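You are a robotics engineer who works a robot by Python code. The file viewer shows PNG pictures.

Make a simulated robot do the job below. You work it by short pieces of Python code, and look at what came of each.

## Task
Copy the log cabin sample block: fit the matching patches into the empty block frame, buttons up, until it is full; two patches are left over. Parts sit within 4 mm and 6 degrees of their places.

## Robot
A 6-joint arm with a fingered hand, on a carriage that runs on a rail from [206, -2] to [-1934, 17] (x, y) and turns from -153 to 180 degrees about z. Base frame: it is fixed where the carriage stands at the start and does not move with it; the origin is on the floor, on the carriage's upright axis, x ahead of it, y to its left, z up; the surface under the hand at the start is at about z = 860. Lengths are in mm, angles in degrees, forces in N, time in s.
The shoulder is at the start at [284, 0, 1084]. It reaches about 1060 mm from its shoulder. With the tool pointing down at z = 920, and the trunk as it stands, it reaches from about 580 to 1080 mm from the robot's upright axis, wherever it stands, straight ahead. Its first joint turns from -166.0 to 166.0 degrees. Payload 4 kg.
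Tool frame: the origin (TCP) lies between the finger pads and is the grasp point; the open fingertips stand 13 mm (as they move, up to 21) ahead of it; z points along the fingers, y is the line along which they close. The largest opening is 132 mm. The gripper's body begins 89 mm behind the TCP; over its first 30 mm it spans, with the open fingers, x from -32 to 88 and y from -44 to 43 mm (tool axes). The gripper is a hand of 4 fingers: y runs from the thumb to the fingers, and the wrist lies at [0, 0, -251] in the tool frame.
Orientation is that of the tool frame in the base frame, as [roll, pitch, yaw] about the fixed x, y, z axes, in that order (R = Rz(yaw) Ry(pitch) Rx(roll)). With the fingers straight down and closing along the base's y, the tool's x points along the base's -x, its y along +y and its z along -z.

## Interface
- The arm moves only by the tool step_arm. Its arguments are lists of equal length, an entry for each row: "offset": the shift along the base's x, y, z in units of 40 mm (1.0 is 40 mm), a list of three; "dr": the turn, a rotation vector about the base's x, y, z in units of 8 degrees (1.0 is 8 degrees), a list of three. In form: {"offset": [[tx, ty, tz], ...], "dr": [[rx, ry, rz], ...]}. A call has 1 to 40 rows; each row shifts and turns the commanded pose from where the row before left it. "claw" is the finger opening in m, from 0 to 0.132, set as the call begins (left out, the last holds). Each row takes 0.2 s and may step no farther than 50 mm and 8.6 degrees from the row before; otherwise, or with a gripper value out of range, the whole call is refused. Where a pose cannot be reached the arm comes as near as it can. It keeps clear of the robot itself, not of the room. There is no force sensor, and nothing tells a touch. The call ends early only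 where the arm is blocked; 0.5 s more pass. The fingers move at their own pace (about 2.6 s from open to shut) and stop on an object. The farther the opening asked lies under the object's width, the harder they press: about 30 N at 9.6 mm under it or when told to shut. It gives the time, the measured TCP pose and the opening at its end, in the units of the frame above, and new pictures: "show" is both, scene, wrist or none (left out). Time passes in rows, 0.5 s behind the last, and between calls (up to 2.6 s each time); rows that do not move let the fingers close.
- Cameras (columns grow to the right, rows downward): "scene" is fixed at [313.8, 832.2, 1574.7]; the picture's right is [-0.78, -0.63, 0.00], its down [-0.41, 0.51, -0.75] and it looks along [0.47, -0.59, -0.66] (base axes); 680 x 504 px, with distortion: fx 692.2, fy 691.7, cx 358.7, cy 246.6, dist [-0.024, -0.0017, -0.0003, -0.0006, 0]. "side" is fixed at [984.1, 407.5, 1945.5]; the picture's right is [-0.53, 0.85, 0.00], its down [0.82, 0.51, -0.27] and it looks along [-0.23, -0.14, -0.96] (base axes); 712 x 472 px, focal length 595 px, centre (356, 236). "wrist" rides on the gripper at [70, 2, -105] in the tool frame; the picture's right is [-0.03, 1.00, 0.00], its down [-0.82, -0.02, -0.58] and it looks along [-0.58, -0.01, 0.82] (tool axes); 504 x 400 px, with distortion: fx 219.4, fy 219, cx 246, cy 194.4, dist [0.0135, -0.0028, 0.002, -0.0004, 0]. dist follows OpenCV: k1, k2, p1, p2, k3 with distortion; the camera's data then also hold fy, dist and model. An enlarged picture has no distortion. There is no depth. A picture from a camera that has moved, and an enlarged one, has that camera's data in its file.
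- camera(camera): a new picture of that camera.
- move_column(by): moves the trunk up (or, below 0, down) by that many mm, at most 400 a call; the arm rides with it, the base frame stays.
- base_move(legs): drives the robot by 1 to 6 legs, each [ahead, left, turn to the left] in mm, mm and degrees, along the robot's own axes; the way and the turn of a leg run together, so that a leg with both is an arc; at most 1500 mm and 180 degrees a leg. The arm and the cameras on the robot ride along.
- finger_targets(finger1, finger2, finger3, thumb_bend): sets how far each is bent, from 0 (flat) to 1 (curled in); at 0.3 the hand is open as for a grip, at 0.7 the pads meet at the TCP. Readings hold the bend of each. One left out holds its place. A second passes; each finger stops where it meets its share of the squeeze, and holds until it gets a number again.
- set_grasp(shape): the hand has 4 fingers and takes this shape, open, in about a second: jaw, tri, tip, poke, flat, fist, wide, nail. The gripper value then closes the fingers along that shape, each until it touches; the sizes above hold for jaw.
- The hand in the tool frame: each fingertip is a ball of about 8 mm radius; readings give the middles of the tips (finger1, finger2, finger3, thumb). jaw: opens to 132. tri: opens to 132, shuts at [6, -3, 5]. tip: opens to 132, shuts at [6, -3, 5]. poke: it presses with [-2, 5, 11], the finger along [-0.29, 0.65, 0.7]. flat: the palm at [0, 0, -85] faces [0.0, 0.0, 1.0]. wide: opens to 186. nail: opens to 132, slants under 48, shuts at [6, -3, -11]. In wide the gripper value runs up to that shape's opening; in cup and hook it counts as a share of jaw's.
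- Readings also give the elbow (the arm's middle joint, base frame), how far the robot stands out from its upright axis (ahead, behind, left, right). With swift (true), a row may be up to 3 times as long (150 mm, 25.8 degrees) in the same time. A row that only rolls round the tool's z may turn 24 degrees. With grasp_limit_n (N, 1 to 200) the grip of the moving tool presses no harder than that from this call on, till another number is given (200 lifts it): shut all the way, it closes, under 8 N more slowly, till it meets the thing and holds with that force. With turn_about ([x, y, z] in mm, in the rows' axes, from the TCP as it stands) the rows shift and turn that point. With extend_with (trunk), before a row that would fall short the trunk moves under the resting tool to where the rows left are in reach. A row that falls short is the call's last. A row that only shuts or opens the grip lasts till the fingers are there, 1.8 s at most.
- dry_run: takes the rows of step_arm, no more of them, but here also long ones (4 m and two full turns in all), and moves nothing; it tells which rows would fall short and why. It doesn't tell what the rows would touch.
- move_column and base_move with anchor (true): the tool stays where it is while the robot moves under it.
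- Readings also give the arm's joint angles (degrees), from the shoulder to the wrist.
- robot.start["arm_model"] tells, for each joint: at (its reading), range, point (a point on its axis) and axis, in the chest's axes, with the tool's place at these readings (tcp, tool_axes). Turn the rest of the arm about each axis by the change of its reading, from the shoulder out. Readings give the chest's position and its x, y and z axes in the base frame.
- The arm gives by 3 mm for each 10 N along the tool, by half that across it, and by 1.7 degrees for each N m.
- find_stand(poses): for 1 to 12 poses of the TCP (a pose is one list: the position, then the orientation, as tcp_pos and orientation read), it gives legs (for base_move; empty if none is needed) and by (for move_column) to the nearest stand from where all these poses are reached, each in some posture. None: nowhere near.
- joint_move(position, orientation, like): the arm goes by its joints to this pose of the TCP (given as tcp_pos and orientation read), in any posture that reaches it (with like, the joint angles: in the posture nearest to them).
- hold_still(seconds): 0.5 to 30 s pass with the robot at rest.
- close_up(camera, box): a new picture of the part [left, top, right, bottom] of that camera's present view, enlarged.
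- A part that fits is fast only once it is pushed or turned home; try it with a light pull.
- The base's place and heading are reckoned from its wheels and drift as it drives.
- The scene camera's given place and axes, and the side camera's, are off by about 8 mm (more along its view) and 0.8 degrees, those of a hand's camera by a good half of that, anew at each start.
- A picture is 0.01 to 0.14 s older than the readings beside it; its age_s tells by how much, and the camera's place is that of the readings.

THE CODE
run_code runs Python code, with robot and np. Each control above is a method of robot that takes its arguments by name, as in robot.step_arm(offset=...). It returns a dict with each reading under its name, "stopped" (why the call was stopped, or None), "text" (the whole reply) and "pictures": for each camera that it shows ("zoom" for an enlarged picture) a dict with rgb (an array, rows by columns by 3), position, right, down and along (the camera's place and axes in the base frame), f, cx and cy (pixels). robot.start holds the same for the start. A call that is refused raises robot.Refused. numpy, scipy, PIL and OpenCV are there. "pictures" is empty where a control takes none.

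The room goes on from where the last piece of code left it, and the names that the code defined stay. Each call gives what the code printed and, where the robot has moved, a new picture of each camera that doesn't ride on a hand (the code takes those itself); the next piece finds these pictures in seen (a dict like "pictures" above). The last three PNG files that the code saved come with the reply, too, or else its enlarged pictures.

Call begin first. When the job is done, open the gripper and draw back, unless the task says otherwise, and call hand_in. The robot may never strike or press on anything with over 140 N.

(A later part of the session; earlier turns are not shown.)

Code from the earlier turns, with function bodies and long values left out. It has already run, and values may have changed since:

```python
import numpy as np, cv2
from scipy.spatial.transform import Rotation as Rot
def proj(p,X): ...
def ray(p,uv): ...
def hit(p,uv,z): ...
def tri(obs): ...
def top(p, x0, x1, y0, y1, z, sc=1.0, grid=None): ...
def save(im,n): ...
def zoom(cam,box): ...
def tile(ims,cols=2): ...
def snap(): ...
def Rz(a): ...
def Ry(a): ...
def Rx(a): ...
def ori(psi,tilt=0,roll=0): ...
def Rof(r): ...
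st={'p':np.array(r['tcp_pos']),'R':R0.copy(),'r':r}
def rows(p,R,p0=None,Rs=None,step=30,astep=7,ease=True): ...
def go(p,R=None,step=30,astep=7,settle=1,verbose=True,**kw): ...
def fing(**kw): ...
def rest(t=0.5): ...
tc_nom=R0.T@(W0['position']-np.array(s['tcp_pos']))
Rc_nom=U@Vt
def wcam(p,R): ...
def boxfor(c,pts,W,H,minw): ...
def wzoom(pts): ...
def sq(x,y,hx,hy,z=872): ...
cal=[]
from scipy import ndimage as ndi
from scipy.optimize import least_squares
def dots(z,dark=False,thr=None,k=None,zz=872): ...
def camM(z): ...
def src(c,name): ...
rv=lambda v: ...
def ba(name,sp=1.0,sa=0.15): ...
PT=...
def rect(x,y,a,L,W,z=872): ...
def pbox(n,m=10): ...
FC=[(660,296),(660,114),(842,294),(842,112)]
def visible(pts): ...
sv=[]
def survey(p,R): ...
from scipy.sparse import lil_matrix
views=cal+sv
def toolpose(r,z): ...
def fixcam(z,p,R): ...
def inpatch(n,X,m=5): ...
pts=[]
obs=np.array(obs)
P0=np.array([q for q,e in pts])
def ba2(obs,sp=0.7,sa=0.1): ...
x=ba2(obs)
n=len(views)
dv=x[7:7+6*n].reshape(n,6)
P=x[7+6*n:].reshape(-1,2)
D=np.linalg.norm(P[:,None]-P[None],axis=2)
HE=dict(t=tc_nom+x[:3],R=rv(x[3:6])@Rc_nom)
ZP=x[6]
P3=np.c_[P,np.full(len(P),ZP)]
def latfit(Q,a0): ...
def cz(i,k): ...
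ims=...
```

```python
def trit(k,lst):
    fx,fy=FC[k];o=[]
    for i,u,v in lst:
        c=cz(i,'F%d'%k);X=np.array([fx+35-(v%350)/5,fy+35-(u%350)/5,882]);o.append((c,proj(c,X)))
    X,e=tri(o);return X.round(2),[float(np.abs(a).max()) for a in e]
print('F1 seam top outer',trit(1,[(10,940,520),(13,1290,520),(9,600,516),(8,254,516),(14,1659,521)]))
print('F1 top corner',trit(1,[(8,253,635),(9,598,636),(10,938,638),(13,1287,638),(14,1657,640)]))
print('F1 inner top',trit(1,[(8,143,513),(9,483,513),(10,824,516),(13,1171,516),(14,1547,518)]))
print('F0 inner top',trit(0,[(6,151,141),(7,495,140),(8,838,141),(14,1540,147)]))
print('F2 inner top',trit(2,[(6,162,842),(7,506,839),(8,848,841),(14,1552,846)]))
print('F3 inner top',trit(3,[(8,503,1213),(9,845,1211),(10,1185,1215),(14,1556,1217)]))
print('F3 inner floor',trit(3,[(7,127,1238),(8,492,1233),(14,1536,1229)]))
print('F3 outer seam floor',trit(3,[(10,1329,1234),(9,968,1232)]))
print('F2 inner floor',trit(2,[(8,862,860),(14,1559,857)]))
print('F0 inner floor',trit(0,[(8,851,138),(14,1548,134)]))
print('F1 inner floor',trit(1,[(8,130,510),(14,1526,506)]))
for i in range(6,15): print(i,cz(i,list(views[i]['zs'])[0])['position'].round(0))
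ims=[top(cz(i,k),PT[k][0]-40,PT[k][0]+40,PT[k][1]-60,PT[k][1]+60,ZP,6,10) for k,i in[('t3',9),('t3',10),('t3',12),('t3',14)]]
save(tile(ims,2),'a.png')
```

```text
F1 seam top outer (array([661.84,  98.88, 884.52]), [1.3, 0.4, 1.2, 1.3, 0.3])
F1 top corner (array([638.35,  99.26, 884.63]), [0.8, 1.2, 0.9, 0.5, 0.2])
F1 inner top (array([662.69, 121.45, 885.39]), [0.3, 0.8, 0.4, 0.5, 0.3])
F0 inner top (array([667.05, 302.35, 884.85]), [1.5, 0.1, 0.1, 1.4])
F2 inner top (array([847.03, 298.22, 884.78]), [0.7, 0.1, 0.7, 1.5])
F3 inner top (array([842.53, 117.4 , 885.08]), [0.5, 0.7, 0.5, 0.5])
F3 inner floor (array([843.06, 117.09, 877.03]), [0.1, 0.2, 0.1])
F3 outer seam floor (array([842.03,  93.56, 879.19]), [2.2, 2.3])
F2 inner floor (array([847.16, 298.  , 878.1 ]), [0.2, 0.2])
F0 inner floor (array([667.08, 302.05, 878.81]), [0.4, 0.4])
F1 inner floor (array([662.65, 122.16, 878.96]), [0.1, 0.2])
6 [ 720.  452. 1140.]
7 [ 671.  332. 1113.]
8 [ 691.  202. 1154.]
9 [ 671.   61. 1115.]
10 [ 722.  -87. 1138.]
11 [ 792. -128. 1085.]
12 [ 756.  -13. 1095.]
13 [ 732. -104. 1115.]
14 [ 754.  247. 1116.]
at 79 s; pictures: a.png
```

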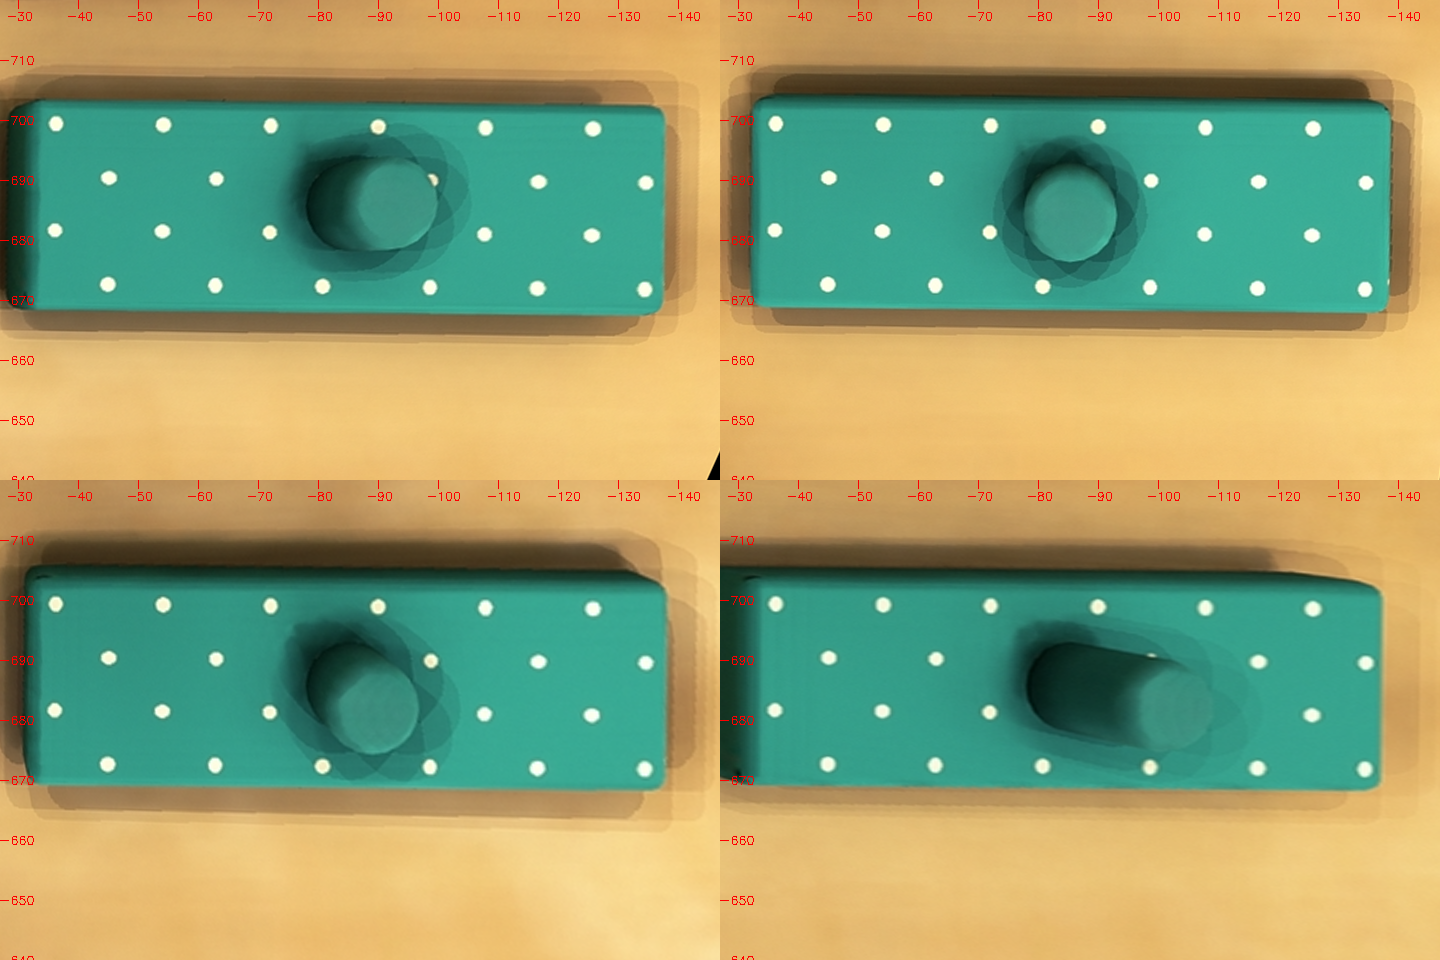

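```python
def lattice(n):
    pu=(36*n-0.42)/(4*n);pv=35.58/4
    return np.array([[(i-(4*n-1)/2)*pu,(j-1.5)*pv,0] for i in range(4*n) for j in range(4) if (i+j)%2==1])
DARK=('c3','c4','y1','y2')
def dots2(z,name,X):
    # X: a point near the patch, for the scale
    im=z['rgb'].astype(np.float32);h,w=im.shape[:2]
    sc=z['f']/((np.asarray(X)-z['position'])@z['along']);k=int(sc*5)|1
    ker=cv2.getStructuringElement(cv2.MORPH_ELLIPSE,(k,k))
    if name in DARK or name=='dark':
        g=cv2.GaussianBlur(im[...,1],(0,0),0.7);th=cv2.morphologyEx(g,cv2.MORPH_BLACKHAT,ker);thr=13
    else:
        g=cv2.GaussianBlur(im[...,1] if name=='pink' else im.min(2),(0,0),0.6);th=cv2.morphologyEx(g,cv2.MORPH_TOPHAT,ker);thr=25 if name=='pink' else 45
    lab,n=ndi.label(th>thr);out=[]
    for i,sl in enumerate(ndi.find_objects(lab)):
        m=lab[sl]==i+1;pk=(th[sl]*m).max();m=m&(th[sl]>pk*0.45);a=m.sum()/sc**2;hh,ww=m.shape
        if not(1.2<a<10) or max(hh,ww)>2.1*min(hh,ww) or m.mean()<0.35: continue
        if sl[0].start==0 or sl[1].start==0 or sl[0].stop==h or sl[1].stop==w: continue
        cy,cx=ndi.center_of_mass((th[sl]-pk*0.4)*m);out.append((cx+sl[1].start,cy+sl[0].start))
    return np.array(out).reshape(-1,2)
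def fitpatch(cs,name,x,y,zz,a,free=True,rng=5,arng=8):
    # cs: corrected cameras (one pose). returns position of top-face centre, rotation, count, rms
    if isinstance(cs,dict): cs=[cs]
    n=PT[name][3];L=lattice(n);UV=[];CI=[];XX=[]
    for ci,c in enumerate(cs):
        d=dots2(c,name,[x,y,zz])
        if len(d): UV.append(d);CI+= [ci]*len(d);XX.append(hit(c,d,zz))
    UV=np.vstack(UV);CI=np.array(CI);XX=np.vstack(XX)[:,:2]
    best=(-1,)
    for a0 in ([a,a+90] if n==1 else [a]):
      for da in np.arange(-arng,arng+.1,1 if n>1 else 2):
        Lw=(L@Rz(a0+da).T)[:,:2]+[x,y];df=(XX[:,None]-Lw[None]).reshape(-1,2);df=df[np.linalg.norm(df,axis=1)<rng]
        if not len(df): continue
        scv=np.exp(-((df[:,None]-df[None])**2).sum(2)/2/0.8**2).sum(1);k=scv.argmax()
        if scv[k]>best[0]: best=(scv[k],a0+da,df[k])
    a1=best[1];t=np.r_[np.array([x,y])+best[2],zz];q=np.zeros(6)
    def pose(q): return t+q[:3],rv([q[3],q[4],0])@Rz(a1+q[5])
    for tol in(2.2,1.2,0.6,0.4):
        p,R=pose(q);Lw=L@R.T+p;I=[];J=[]
        for k in range(len(UV)):
            c=cs[CI[k]];e=np.linalg.norm(proj(c,Lw)-UV[k],axis=1)/(c['f']/((p-c['position'])@c['along']))
            if e.min()<tol: I.append(k);J.append(e.argmin())
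        I=np.array(I);J=np.array(J)
        def f(q):
            p,R=pose(q);Lw=L[J]@R.T+p
            e=np.concatenate([(proj(c,Lw[CI[I]==ci])-UV[I][CI[I]==ci]).ravel() for ci,c in enumerate(cs)])/0.25
            return np.r_[e,q[2]/(5 if free else .01),q[3:5]/((5 if free is True else 0.01))]
        o=least_squares(f,q,loss='soft_l1');q=o.x
    p,R=pose(q)
    return dict(p=p,R=R,a=np.degrees(np.arctan2(R[1,0],R[0,0])),n=len(set(J)),rms=float(o.fun[:-3].std()*0.25),tilt=np.degrees([np.arcsin(R[2,0]),np.arcsin(R[2,1])]))
def show(f): return 'p %s a %.2f tilt(long,cross) %s n %d rms %.2f'%(f['p'].round(2),f['a'],f['tilt'].round(1),f['n'],f['rms'])
for name,ii in dict(b5=[10,11],b4=[6,7],c4=[11],c3=[6],t3=[10,12],t2=[6,7],y2=[10,12],y1=[6,7],r1=[9,11],green=[10],pink=[6]).items():
    for i in ii:
        try:
            f=fitpatch(cz(i,name),name,PT[name][0],PT[name][1],ZP,PT[name][2],free='z',rng=8.5);print(name,i,show(f))
        except Exception as e: print(name,i,'fail',e)
ims=[top(cz(i,k),PT[k][0]-80,PT[k][0]+80,PT[k][1]-80,PT[k][1]+80,ZP,2.5,20) for k,i in[('b5',11),('b4',6),('c4',11),('c3',6),('t2',6),('y2',10),('y1',6),('r1',11)]]
save(tile(ims,4),'a.png')
```

```text
b5 10 p [ 844.64 -123.04  872.97] a 72.86 tilt(long,cross) [0. 0.] n 27 rms 0.10
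b5 11 p [ 844.53 -122.98  873.09] a 72.85 tilt(long,cross) [0. 0.] n 27 rms 0.10
b4 6 p [840.94 428.46 873.04] a 74.06 tilt(long,cross) [ 0. -0.] n 30 rms 0.12
b4 7 p [840.93 428.54 873.16] a 74.06 tilt(long,cross) [ 0. -0.] n 30 rms 0.10
c4 11 p [1006.74 -171.19  872.76] a 14.76 tilt(long,cross) [-0.  0.] n 24 rms 0.10
c3 6 p [798.73 574.57 873.31] a 143.70 tilt(long,cross) [-0.  0.] n 21 rms 0.07
t3 10 p [685.61 -85.33 872.98] a 89.45 tilt(long,cross) [0. 0.] n 22 rms 0.10
t3 12 p [685.54 -85.42 872.96] a 89.46 tilt(long,cross) [ 0. -0.] n 22 rms 0.09
t2 6 p [675.   389.24 873.36] a 44.88 tilt(long,cross) [-0.  0.] n 14 rms 0.12
t2 7 p [674.99 389.21 873.4 ] a 44.90 tilt(long,cross) [-0. -0.] n 14 rms 0.16
y2 10 p [ 680.27 -233.47  873.14] a 75.28 tilt(long,cross) [0. 0.] n 13 rms 0.15
y2 12 p [ 680.21 -233.66  872.81] a 75.30 tilt(long,cross) [-0. -0.] n 12 rms 0.11
y1 6 p [672.18 505.73 873.64] a 53.19 tilt(long,cross) [ 0. -0.] n 5 rms 0.12
y1 7 p [672.1  505.69 873.48] a 53.23 tilt(long,cross) [-0. -0.] n 4 rms 0.07
r1 9 p [952.76  54.42 873.38] a 107.67 tilt(long,cross) [-0.  0.] n 5 rms 0.09
r1 11 p [952.99  54.54 873.14] a 107.65 tilt(long,cross) [-0. -0.] n 5 rms 0.09
green 10 p [747.22 -66.   873.16] a 92.55 tilt(long,cross) [0. 0.] n 14 rms 0.14
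pink 6 p [906.21 402.24 872.92] a 85.50 tilt(long,cross) [-0. -0.] n 21 rms 0.09
at 79 s; pictures: a.png
```

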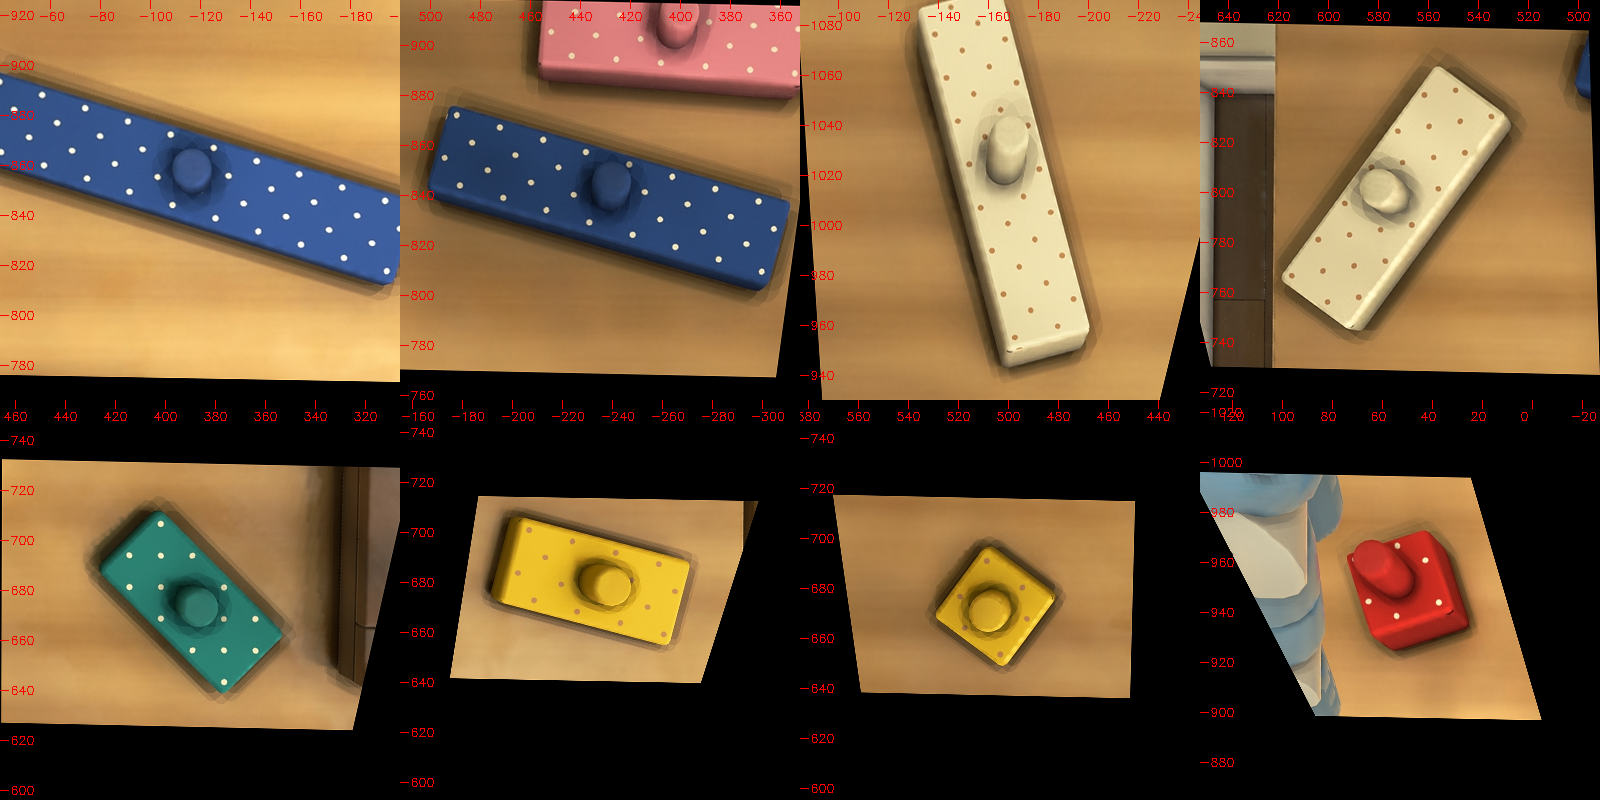

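```python
PT['b5']=(856,-117,72.9,5);PT['c4']=(1024,-166.6,14.8,4)
for name,i in dict(b5=10,b4=7,c4=11,c3=6,t3=10,t2=7,y2=10,y1=6,r1=11,green=10,pink=6).items():
    f=fitpatch(cz(i,name),name,PT[name][0],PT[name][1],ZP,PT[name][2],free='z',rng=8.5 if name not in('b5','c4') else 4);print(name,i,show(f))
    PT[name]=(f['p'][0],f['p'][1],f['a'],PT[name][3])
ZP=873.1
PIN=np.array([18.,0,13])   # tool point that should lie at the centre of the patch's top face
def tcpfor(X,psi,tilt=0): R=ori(psi,tilt); return np.asarray(X,float)-R@PIN,R
def now():
    r=rest(); w=robot.camera(camera='wrist')['pictures']['wrist']; st['w']=w; st['pose']=toolpose(r,w); return st['pose']
def shots(x,y,zz,a,n,m=6,parts=None):
    parts=parts or (1 if n<=2 else 2);L=36*n;out=[]
    u=np.array([np.cos(np.radians(a)),np.sin(np.radians(a))])
    for k in range(parts):
        c=np.array([x,y])+u*L*((k+.5)/parts-.5)
        out.append(fixcam(wzoom(rect(c[0],c[1],a,L/parts+2*m,36+2*m,zz)),*st['pose']))
    return out
def overlay(c,f,n,col=(255,0,255)):
    im=c['rgb'].copy();L=36*n-.4
    Q=np.array([[i*L/2,j*17.8,0] for i,j in((-1,-1),(1,-1),(1,1),(-1,1))])@f['R'].T+f['p']
    poly(im,c,Q,col)
    t=np.linspace(0,2*np.pi,24,endpoint=False)
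    poly(im,c,np.c_[7.2*np.cos(t),7.2*np.sin(t),np.full(24,11)]@f['R'].T+f['p'],col)
    return im
def poly(im,c,Q,col,closed=True): cv2.polylines(im,[np.round(proj(c,Q)*16).astype(np.int32)],closed,col,1,cv2.LINE_AA,4)
def intool(f):
    p,R=st['pose'];return R.T@(f['p']-p),R.T@f['R']
def look(name,guess=None,free='z',rng=5,fn='a.png',verbose=True):
    x,y,zz,a=guess if guess is not None else (PT[name][0],PT[name][1],ZP,PT[name][2])
    n=PT[name][3];now();cs=shots(x,y,zz,a,n)
    f=fitpatch(cs,name,x,y,zz,a,free=free,rng=rng);f['cs']=cs;f['tp'],f['tR']=intool(f)
    u=f['tR'][:,0];f['ta']=(np.degrees(np.arctan2(u[0],u[1]))+90)%180-90
    if verbose: print(name,show(f),'| in tool',f['tp'].round(2),'ang %.2f'%f['ta'])
    if fn: save(tile([overlay(c,f,n) for c in cs]+[st['w']['rgb']],3),fn)
    return f
r=fing(finger1=0.6,thumb_bend=0.6)
x_,y_,a_,n_=PT['b5']
go(*tcpfor([x_,y_,ZP+45],a_-90)); r=rest(1); print(r['fingertips'],r['bend'],r['width'])
f=look('b5')
```

```text
b5 10 p [ 855.79 -117.08  872.96] a 72.86 tilt(long,cross) [0. 0.] n 38 rms 0.10
b4 7 p [840.93 428.54 873.16] a 74.06 tilt(long,cross) [ 0. -0.] n 30 rms 0.10
c4 11 p [1024.07 -166.61  872.79] a 14.76 tilt(long,cross) [-0.  0.] n 28 rms 0.10
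c3 6 p [798.73 574.57 873.31] a 143.70 tilt(long,cross) [-0.  0.] n 21 rms 0.07
t3 10 p [685.61 -85.33 872.98] a 89.45 tilt(long,cross) [0. 0.] n 22 rms 0.10
t2 7 p [674.99 389.21 873.4 ] a 44.90 tilt(long,cross) [-0. -0.] n 14 rms 0.16
y2 10 p [ 680.27 -233.47  873.14] a 75.28 tilt(long,cross) [0. 0.] n 13 rms 0.15
y1 6 p [672.18 505.73 873.64] a 53.19 tilt(long,cross) [ 0. -0.] n 5 rms 0.12
r1 11 p [952.99  54.54 873.14] a 107.65 tilt(long,cross) [-0. -0.] n 5 rms 0.09
green 10 p [747.22 -66.   873.16] a 92.55 tilt(long,cross) [0. 0.] n 14 rms 0.14
pink 6 p [906.21 402.24 872.92] a 85.50 tilt(long,cross) [-0. -0.] n 21 rms 0.09
at [871.2, -124.4, 932.3] err [-1.8 -2.   1.2] [ 0.2  0.  -0.3] w 32.2 stop None
[[17.7, 26.1, 6.0], [-18.2, 102.7, -13.2], [-17.5, -102.9, -12.5], [17.7, -22.3, 4.1]] [0.6, 0.01, 0.01, 0.61] 32.2
b5 p [ 855.93 -117.1   873.5 ] a 72.94 tilt(long,cross) [-0. -0.] n 34 rms 0.18 | in tool [18.05  1.12 59.31] ang 0.34
at 85 s; pictures: scene, side, a.png
```

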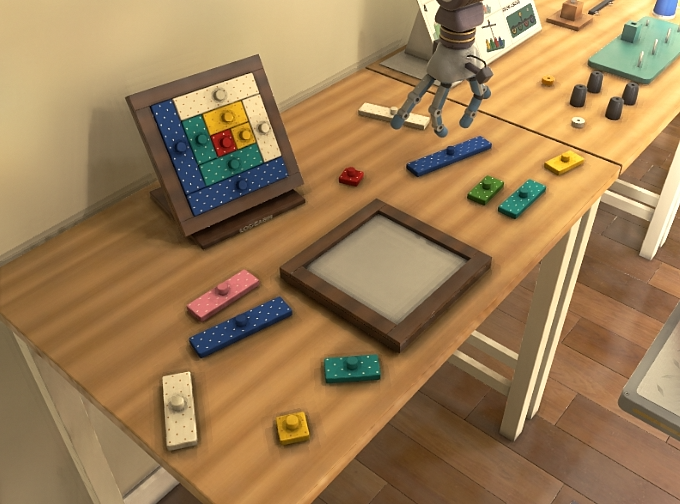

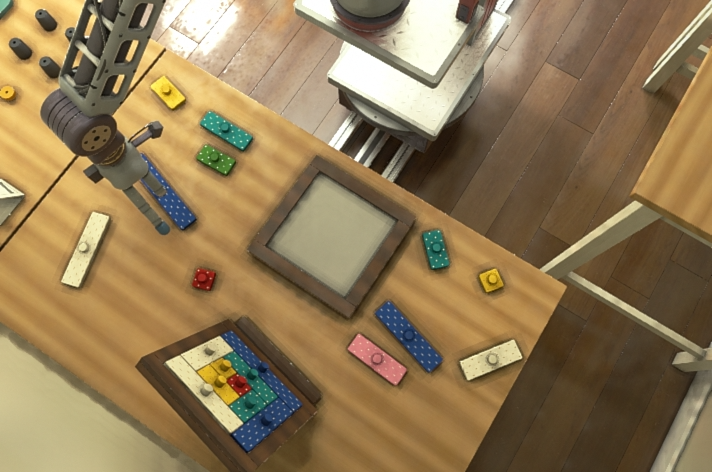

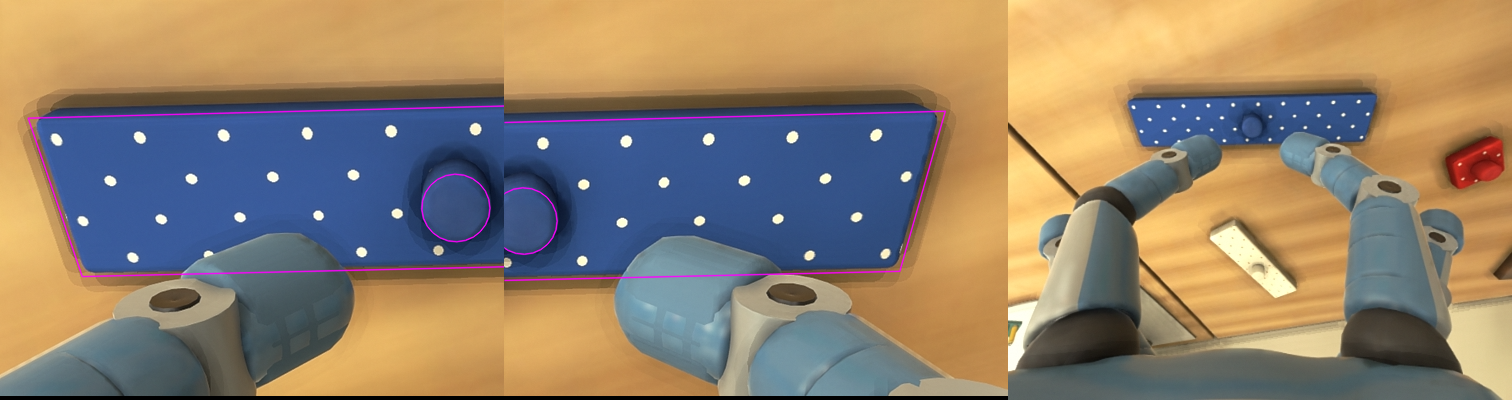

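```python
def rel(d,dpsi=0,about=PIN,step=10,**kw):
    # shift by d (base axes) and turn about the vertical through the tool point 'about'
    R=Rz(dpsi)@st['R'];p=st['p']+st['R']@about-R@about+np.asarray(d,float)
    return go(p,R,step=step,verbose=False,**kw)
def toolfix(f,want,fixang=True):
    d=st['R']@(f['tp']-np.asarray(want,float));return d,(f['ta'] if fixang else 0)
def upd(name,f): PT[name]=(f['p'][0],f['p'][1],f['a'],PT[name][3])
upd('b5',f)
for zt in (28,18,15.5):
    d,da=toolfix(f,[18,0.5,zt]); rel(d,da); f=look('b5'); print('   moved',d.round(2),round(da,2),st['r']['fingertips'][0],st['r']['fingertips'][3])
save(tile([zoom('wrist',[186,105,306,200])['rgb'],zoom('scene',[400,95,513,180])['rgb']]),'b.png')
```

```text
b5 p [ 855.3  -117.15  873.08] a 72.89 tilt(long,cross) [-0. -0.] n 26 rms 0.16 | in tool [18.49  1.37 25.46] ang -0.18
   moved [  0.14   0.61 -31.31] 0.34 [17.7, 26.1, 6.0] [17.7, -22.3, 4.1]
b5 p [ 854.87 -117.88  873.22] a 72.89 tilt(long,cross) [-0. -0.] n 25 rms 0.16 | in tool [18.46 -0.29 17.83] ang -0.18
   moved [-0.22  0.98 -7.46] -0.18 [17.7, 26.1, 6.0] [17.7, -22.3, 4.1]
b5 p [ 856.35 -117.79  873.25] a 72.91 tilt(long,cross) [-0. -0.] n 23 rms 0.16 | in tool [17.89  0.57 15.32] ang -0.18
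   moved [-0.67 -0.62 -2.33] -0.18 [17.7, 26.1, 6.0] [17.7, -22.3, 4.1]
at 90 s; pictures: scene, side, a.png, b.png
```

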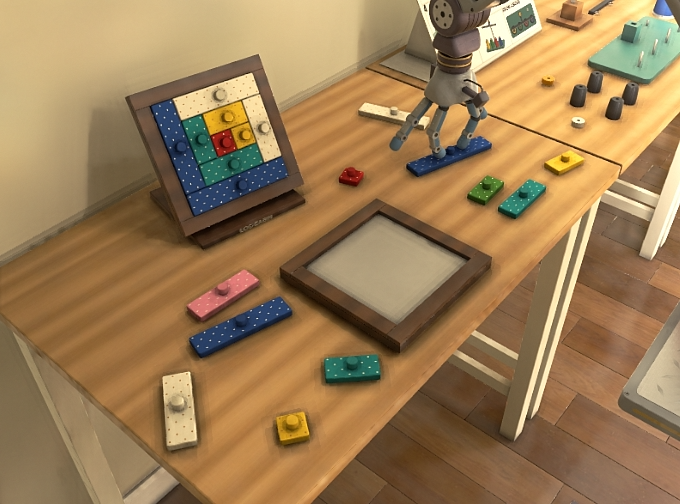

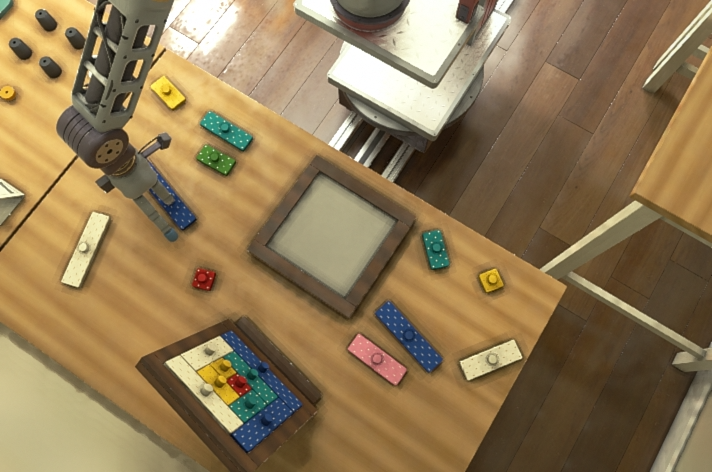

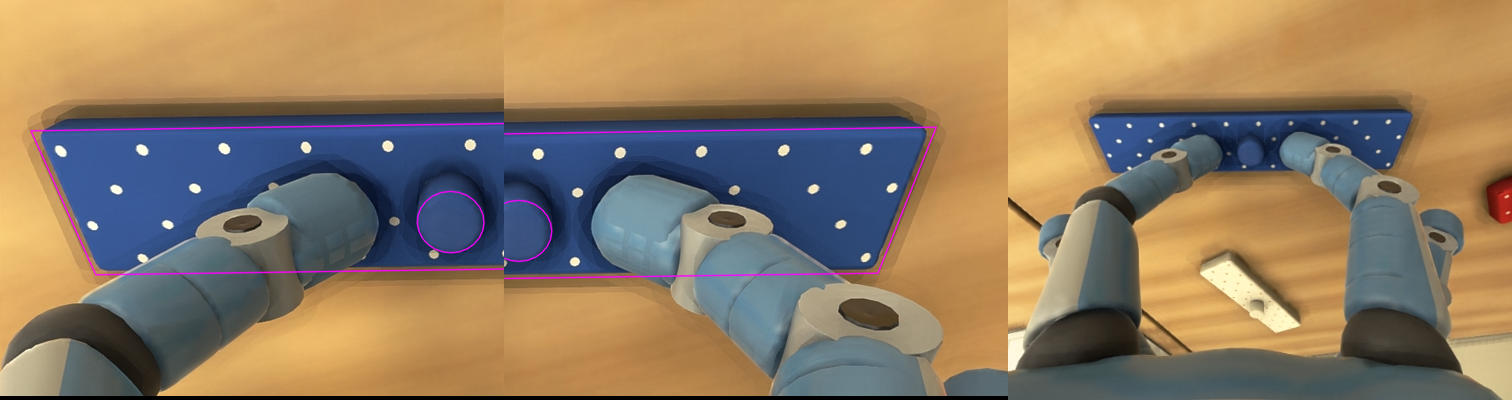

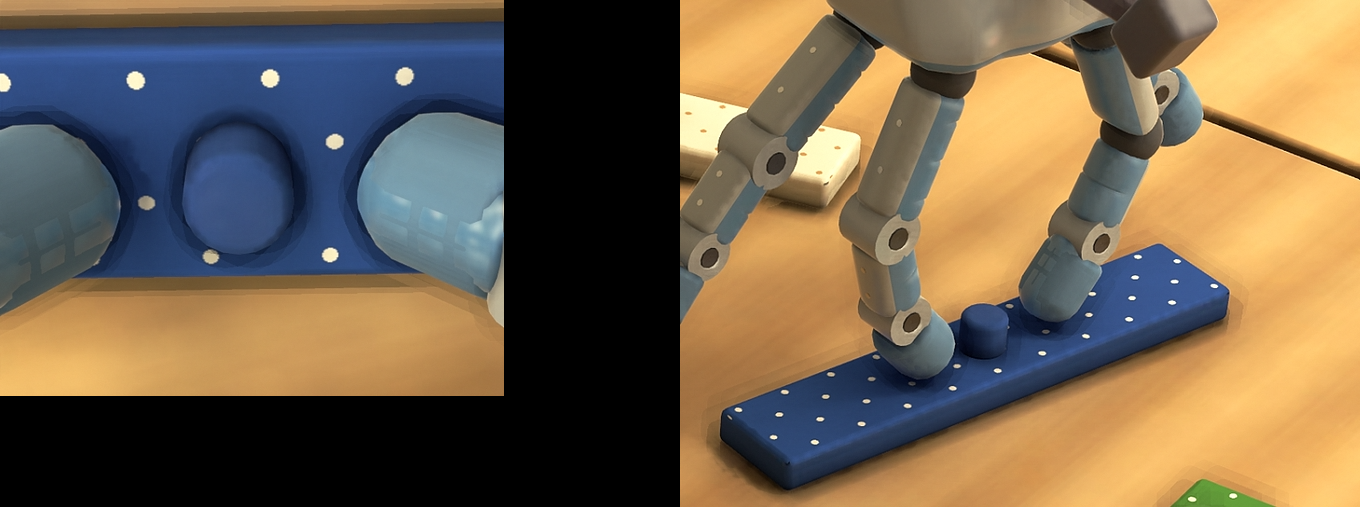

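```python
for k in range(4):
    z0=f['tp'][2]; rel([0,0,-1]); f=look('b5'); print('   dz %.2f'%(f['tp'][2]-z0),st['r']['fingertips'][0],st['r']['fingertips'][3],st['r']['bend'])
    if f['tp'][2]-z0>-0.5 and k>0: break
save(tile([zoom('wrist',[186,105,306,200])['rgb'],zoom('scene',[400,95,513,180])['rgb']]),'b.png')
```

```text
b5 p [ 855.74 -117.54  873.56] a 72.89 tilt(long,cross) [-0. -0.] n 24 rms 0.30 | in tool [17.34  1.41 14.4 ] ang -0.18
   dz -0.92 [17.7, 26.1, 6.0] [17.7, -22.3, 4.1] [0.6, 0.01, 0.01, 0.61]
b5 p [ 855.22 -117.28  873.75] a 72.90 tilt(long,cross) [ 0. -0.] n 24 rms 0.26 | in tool [17.34  1.4  13.34] ang -0.19
   dz -1.06 [17.9, 25.3, 5.2] [17.7, -22.3, 4.1] [0.6, 0.01, 0.01, 0.61]
b5 p [ 855.67 -117.76  873.05] a 72.89 tilt(long,cross) [ 0. -0.] n 23 rms 0.17 | in tool [17.88  0.48 13.04] ang -0.19
   dz -0.30 [18.3, 24.2, 5.1] [17.7, -22.3, 4.1] [0.6, 0.01, 0.01, 0.61]
at 93 s; pictures: scene, side, a.png, b.png
```

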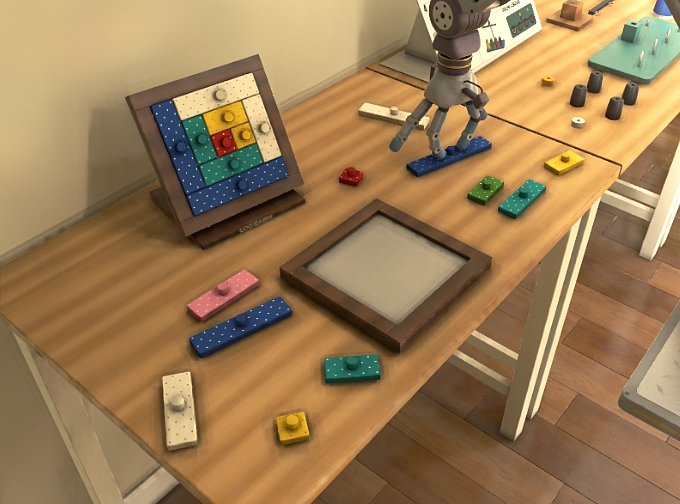

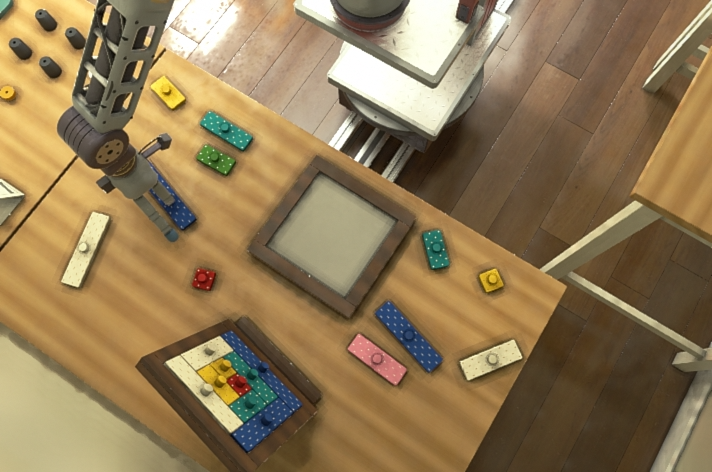

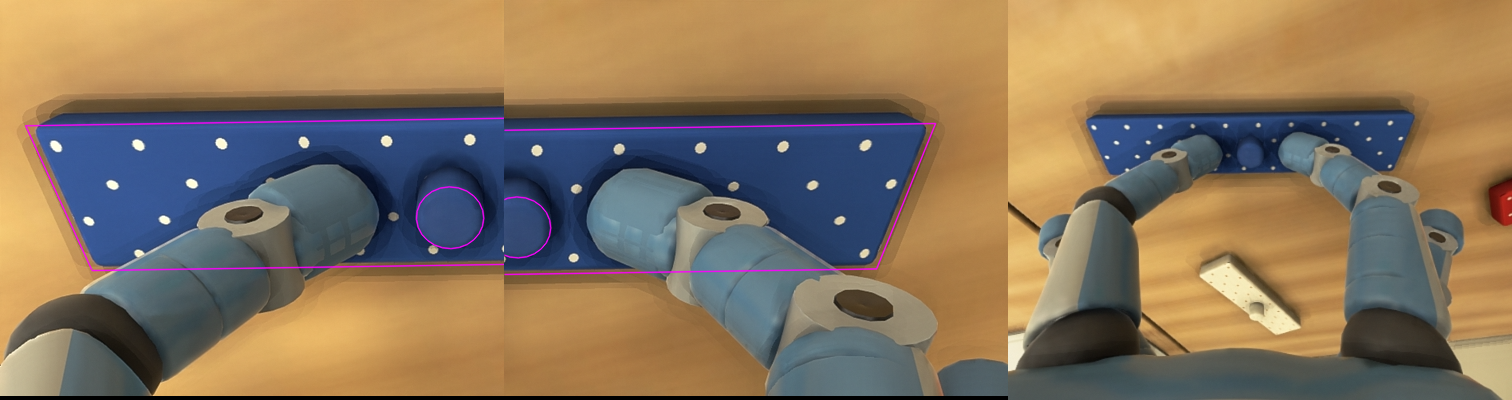

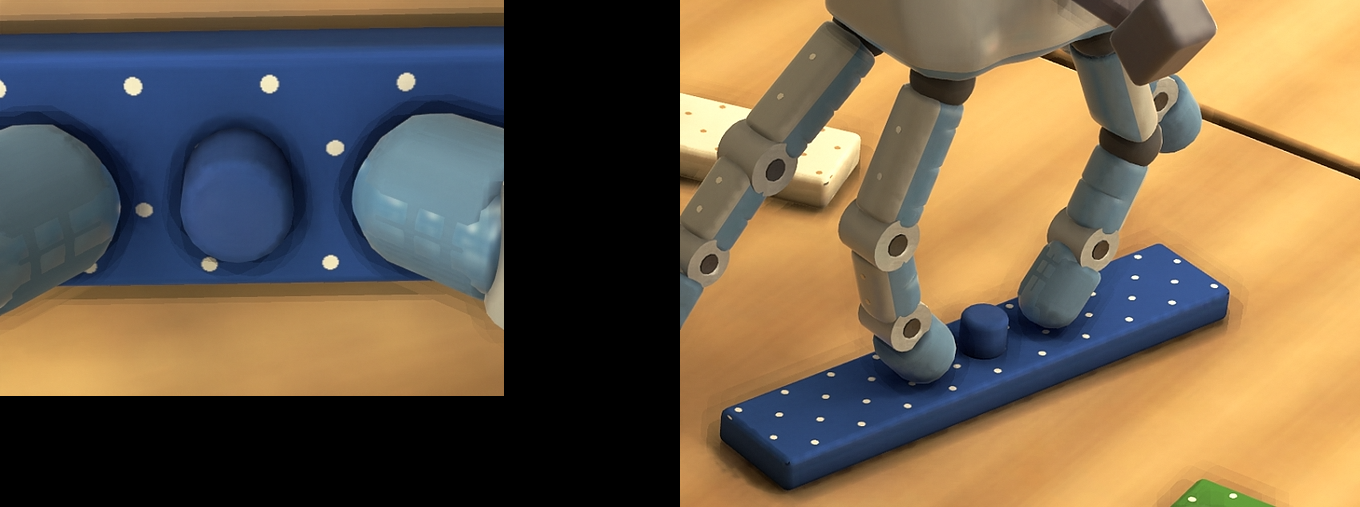

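```python
rel([0,0,1.7])
for k in range(3): f=look('b5',fn=None); print([ (c['f'],c['cx'],c['cy']) for c in f['cs']])
for box in ([70,70,420,230],[71,71,421,231],[150,100,350,190],[151,101,352,190],[80,100,240,190],[260,100,420,190]):
    c=fixcam(zoom('wrist',box),*st['pose']);g=fitpatch(c,'b5',*f['p'],f['a'],free='z');print(box,c['f'],c['cx'],c['cy'],c['rgb'].shape,intool(g)[0].round(2),g['n'],round(g['rms'],2))
```

```text
b5 p [ 855.67 -117.66  872.89] a 72.89 tilt(long,cross) [ 0. -0.] n 23 rms 0.17 | in tool [17.87  0.58 13.24] ang -0.20
[(559.3, 460.3, 317.4), (548.6, 22.2, 323.8)]
b5 p [ 855.7  -117.69  872.87] a 72.89 tilt(long,cross) [ 0. -0.] n 23 rms 0.17 | in tool [17.9   0.6  13.27] ang -0.20
[(559.3, 460.3, 317.4), (548.6, 22.2, 323.8)]
b5 p [ 855.7  -117.69  872.88] a 72.89 tilt(long,cross) [ 0. -0.] n 23 rms 0.17 | in tool [17.9   0.6  13.25] ang -0.20
[(559.3, 460.3, 317.4), (548.6, 22.2, 323.8)]
[70, 70, 420, 230] 318.0 253.1 262.1 (396, 504, 3) [17.95  0.54 13.25] 24 0.18
[71, 71, 421, 231] 318.0 251.7 260.7 (396, 504, 3) [17.95  0.53 13.26] 23 0.14
[150, 100, 350, 190] 554.2 241.7 322.7 (396, 504, 3) [17.9   0.59 13.24] 10 0.19
[151, 101, 352, 190] 551.5 238.0 320.9 (396, 504, 3) [17.91  0.6  13.26] 11 0.19
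[80, 100, 240, 190] 696.1 523.0 354.8 (396, 504, 3) [17.87  0.6  13.29] 11 0.25
[260, 100, 420, 190] 695.4 -44.4 354.6 (396, 504, 3) [17.88  0.63 13.31] 11 0.19
at 95 s; pictures: scene, side, 223_zoom.png, 224_zoom.png, 225_zoom.png
```

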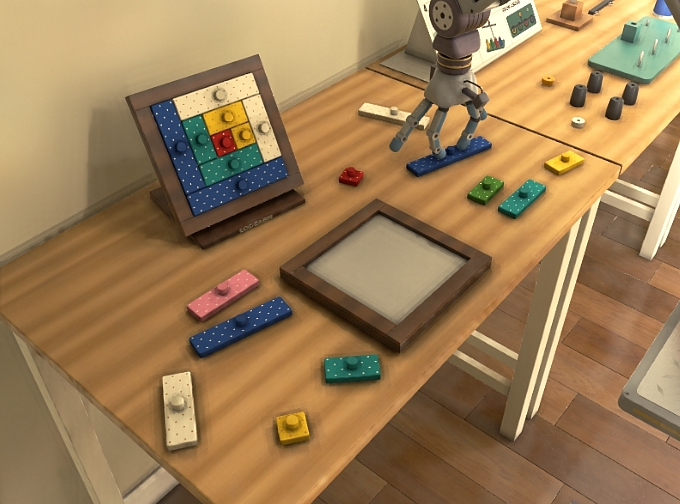

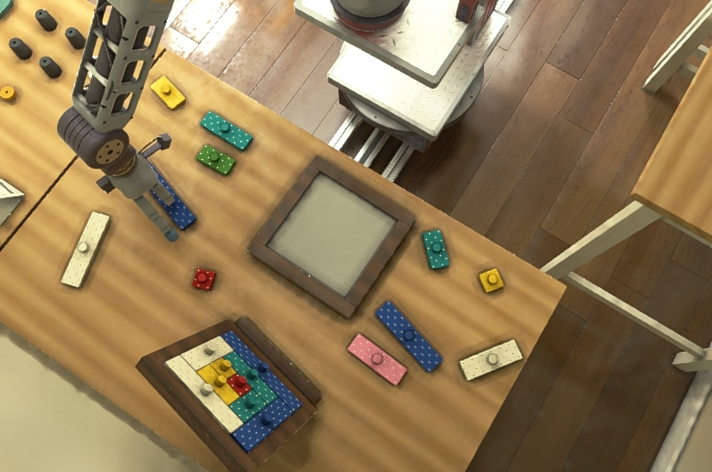

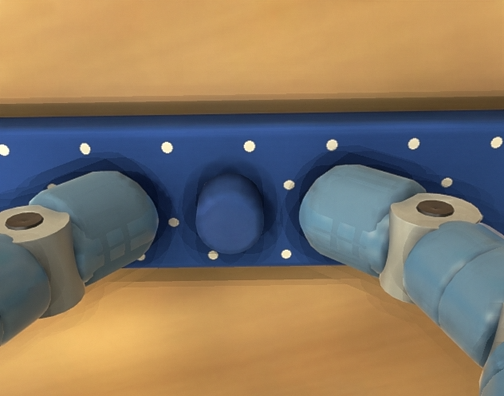

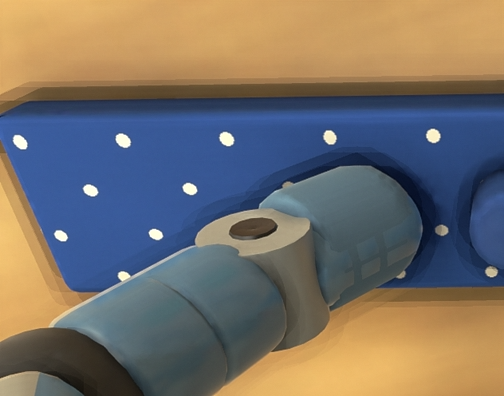

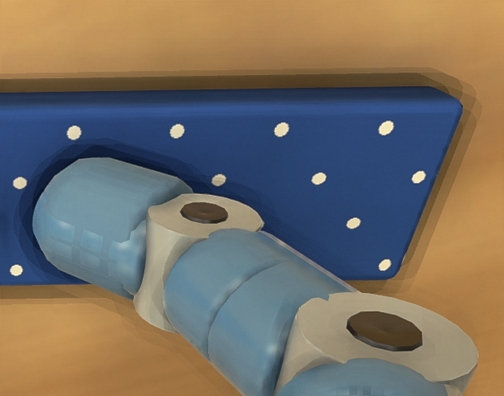

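```python
rel([0,0,0.6],grasp_limit_n=12); f=look('b5',fn=None)
r=fing(finger1=0.72,thumb_bend=0.72); r=rest(1.0); print(r['fingertips'],r['bend'],r['width'])
f=look('b5',free=True,fn=None)
rel([0,0,20],step=5); 
def held(name,f,**kw):
    p,R=st['p'],st['R'];now();p,R=st['pose'];X=p+R@f['tp'];M=R@f['tR']
    return look(name,(X[0],X[1],X[2],np.degrees(np.arctan2(M[1,0],M[0,0]))),free=True,**kw)
f=held('b5',f); r=st['r']; print(r['fingertips'],r['bend'],r['width'])
save(tile([zoom('wrist',[186,105,306,200])['rgb'],zoom('scene',[400,95,513,180])['rgb']]),'b.png')
```

```text
b5 p [ 855.65 -117.34  873.57] a 72.91 tilt(long,cross) [-0. -0.] n 24 rms 0.18 | in tool [17.92  0.57 14.24] ang -0.18
[[18.1, 23.1, 8.5], [-18.2, 102.7, -13.2], [-17.5, -102.9, -12.5], [18.8, 1.6, 0.1]] [0.6, 0.01, 0.01, 0.75] 7.6
b5 p [ 855.74 -118.07  872.36] a 79.42 tilt(long,cross) [ 0.1 11.7] n 4 rms 0.23 | in tool [17.3   0.79 16.28] ang 6.29
b5 p [ 847.04 -116.4   891.1 ] a 74.01 tilt(long,cross) [-0.7 -1.2] n 21 rms 0.25 | in tool [25.61  0.24 16.98] ang 0.97
[[18.1, 23.1, 8.5], [-18.2, 102.7, -13.2], [-17.5, -102.9, -12.5], [17.7, 2.7, -2.1]] [0.6, 0.01, 0.01, 0.76] 6.9
at 102 s; pictures: scene, side, a.png, b.png
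```

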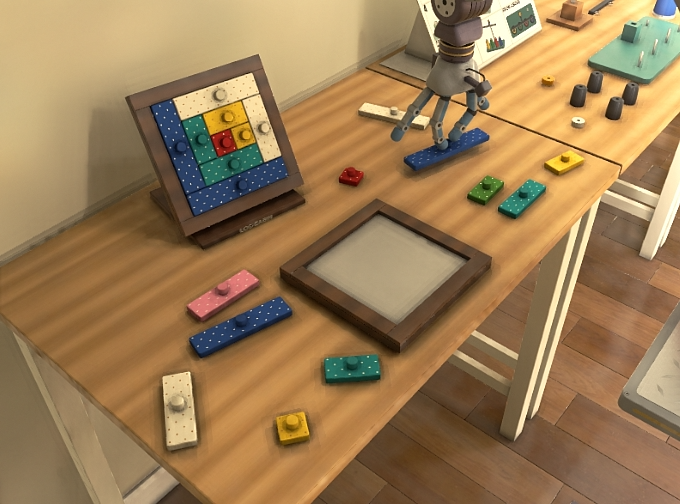

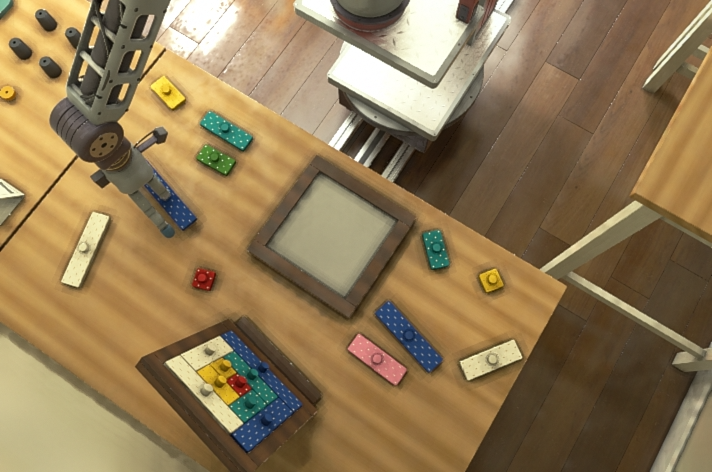

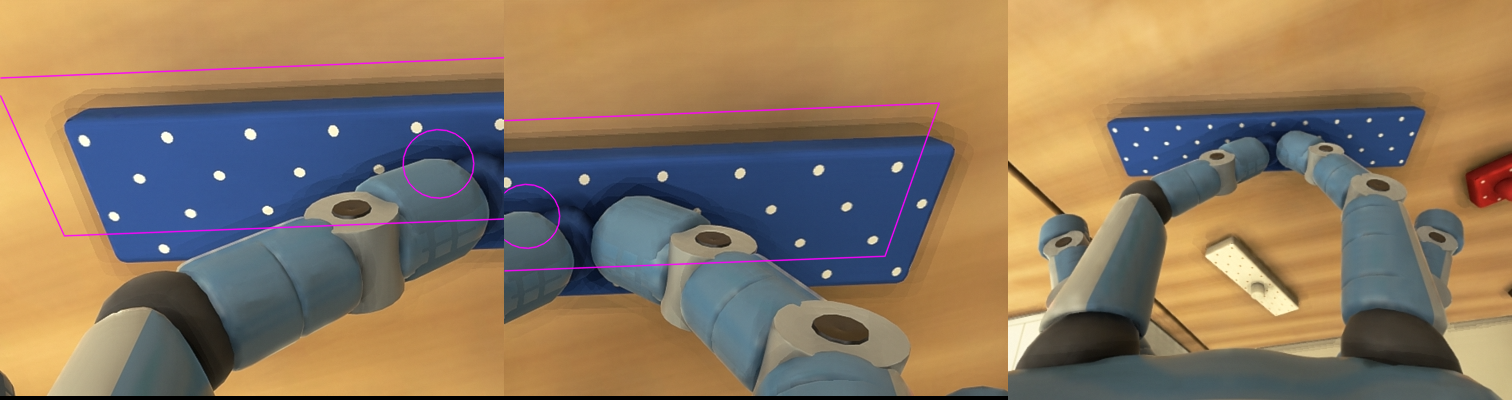

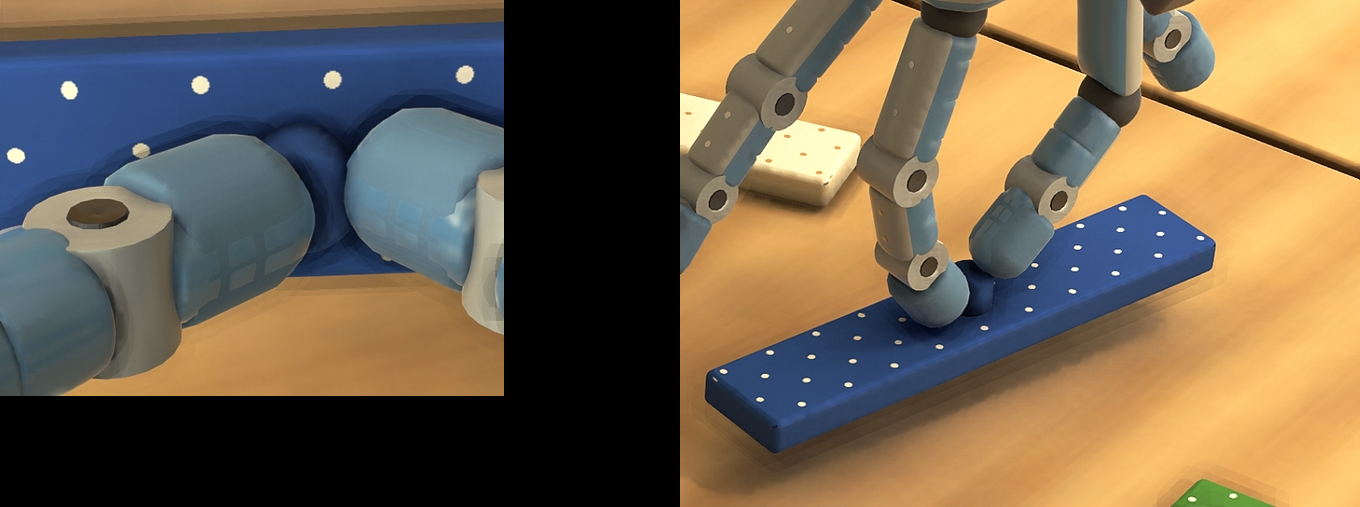

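```python
f['tp']=np.array([16.8,9.2,17.]);f=held('b5',f)
rel([0,0,-(f['p'][2]-ZP)-0.3],step=4); f=held('b5',f)
r=fing(finger1=0.57,thumb_bend=0.6); r=rest(); print(r['fingertips'],r['bend'],r['width'])
rel([0,0,15]); upd('b5',f); f=look('b5'); upd('b5',f)
```

```text
b5 p [ 859.61 -114.16  889.83] a 67.90 tilt(long,cross) [1.9 6.9] n 3 rms 0.03 | in tool [14.29  6.02 18.42] ang -5.14
b5 p [ 867.08 -113.79  872.53] a 73.50 tilt(long,cross) [-0.1  0. ] n 14 rms 0.18 | in tool [ 6.38  7.87 21.81] ang 0.53
[[18.3, 30.8, 4.7], [-18.2, 102.7, -13.2], [-17.5, -102.9, -12.5], [18.6, -20.3, 1.6]] [0.56, 0.01, 0.01, 0.61] 35.8
b5 p [ 866.73 -113.61  873.68] a 73.60 tilt(long,cross) [-0. -0.] n 17 rms 0.17 | in tool [ 7.21  8.84 34.58] ang 0.48
at 109 s; pictures: scene, side, a.png
```

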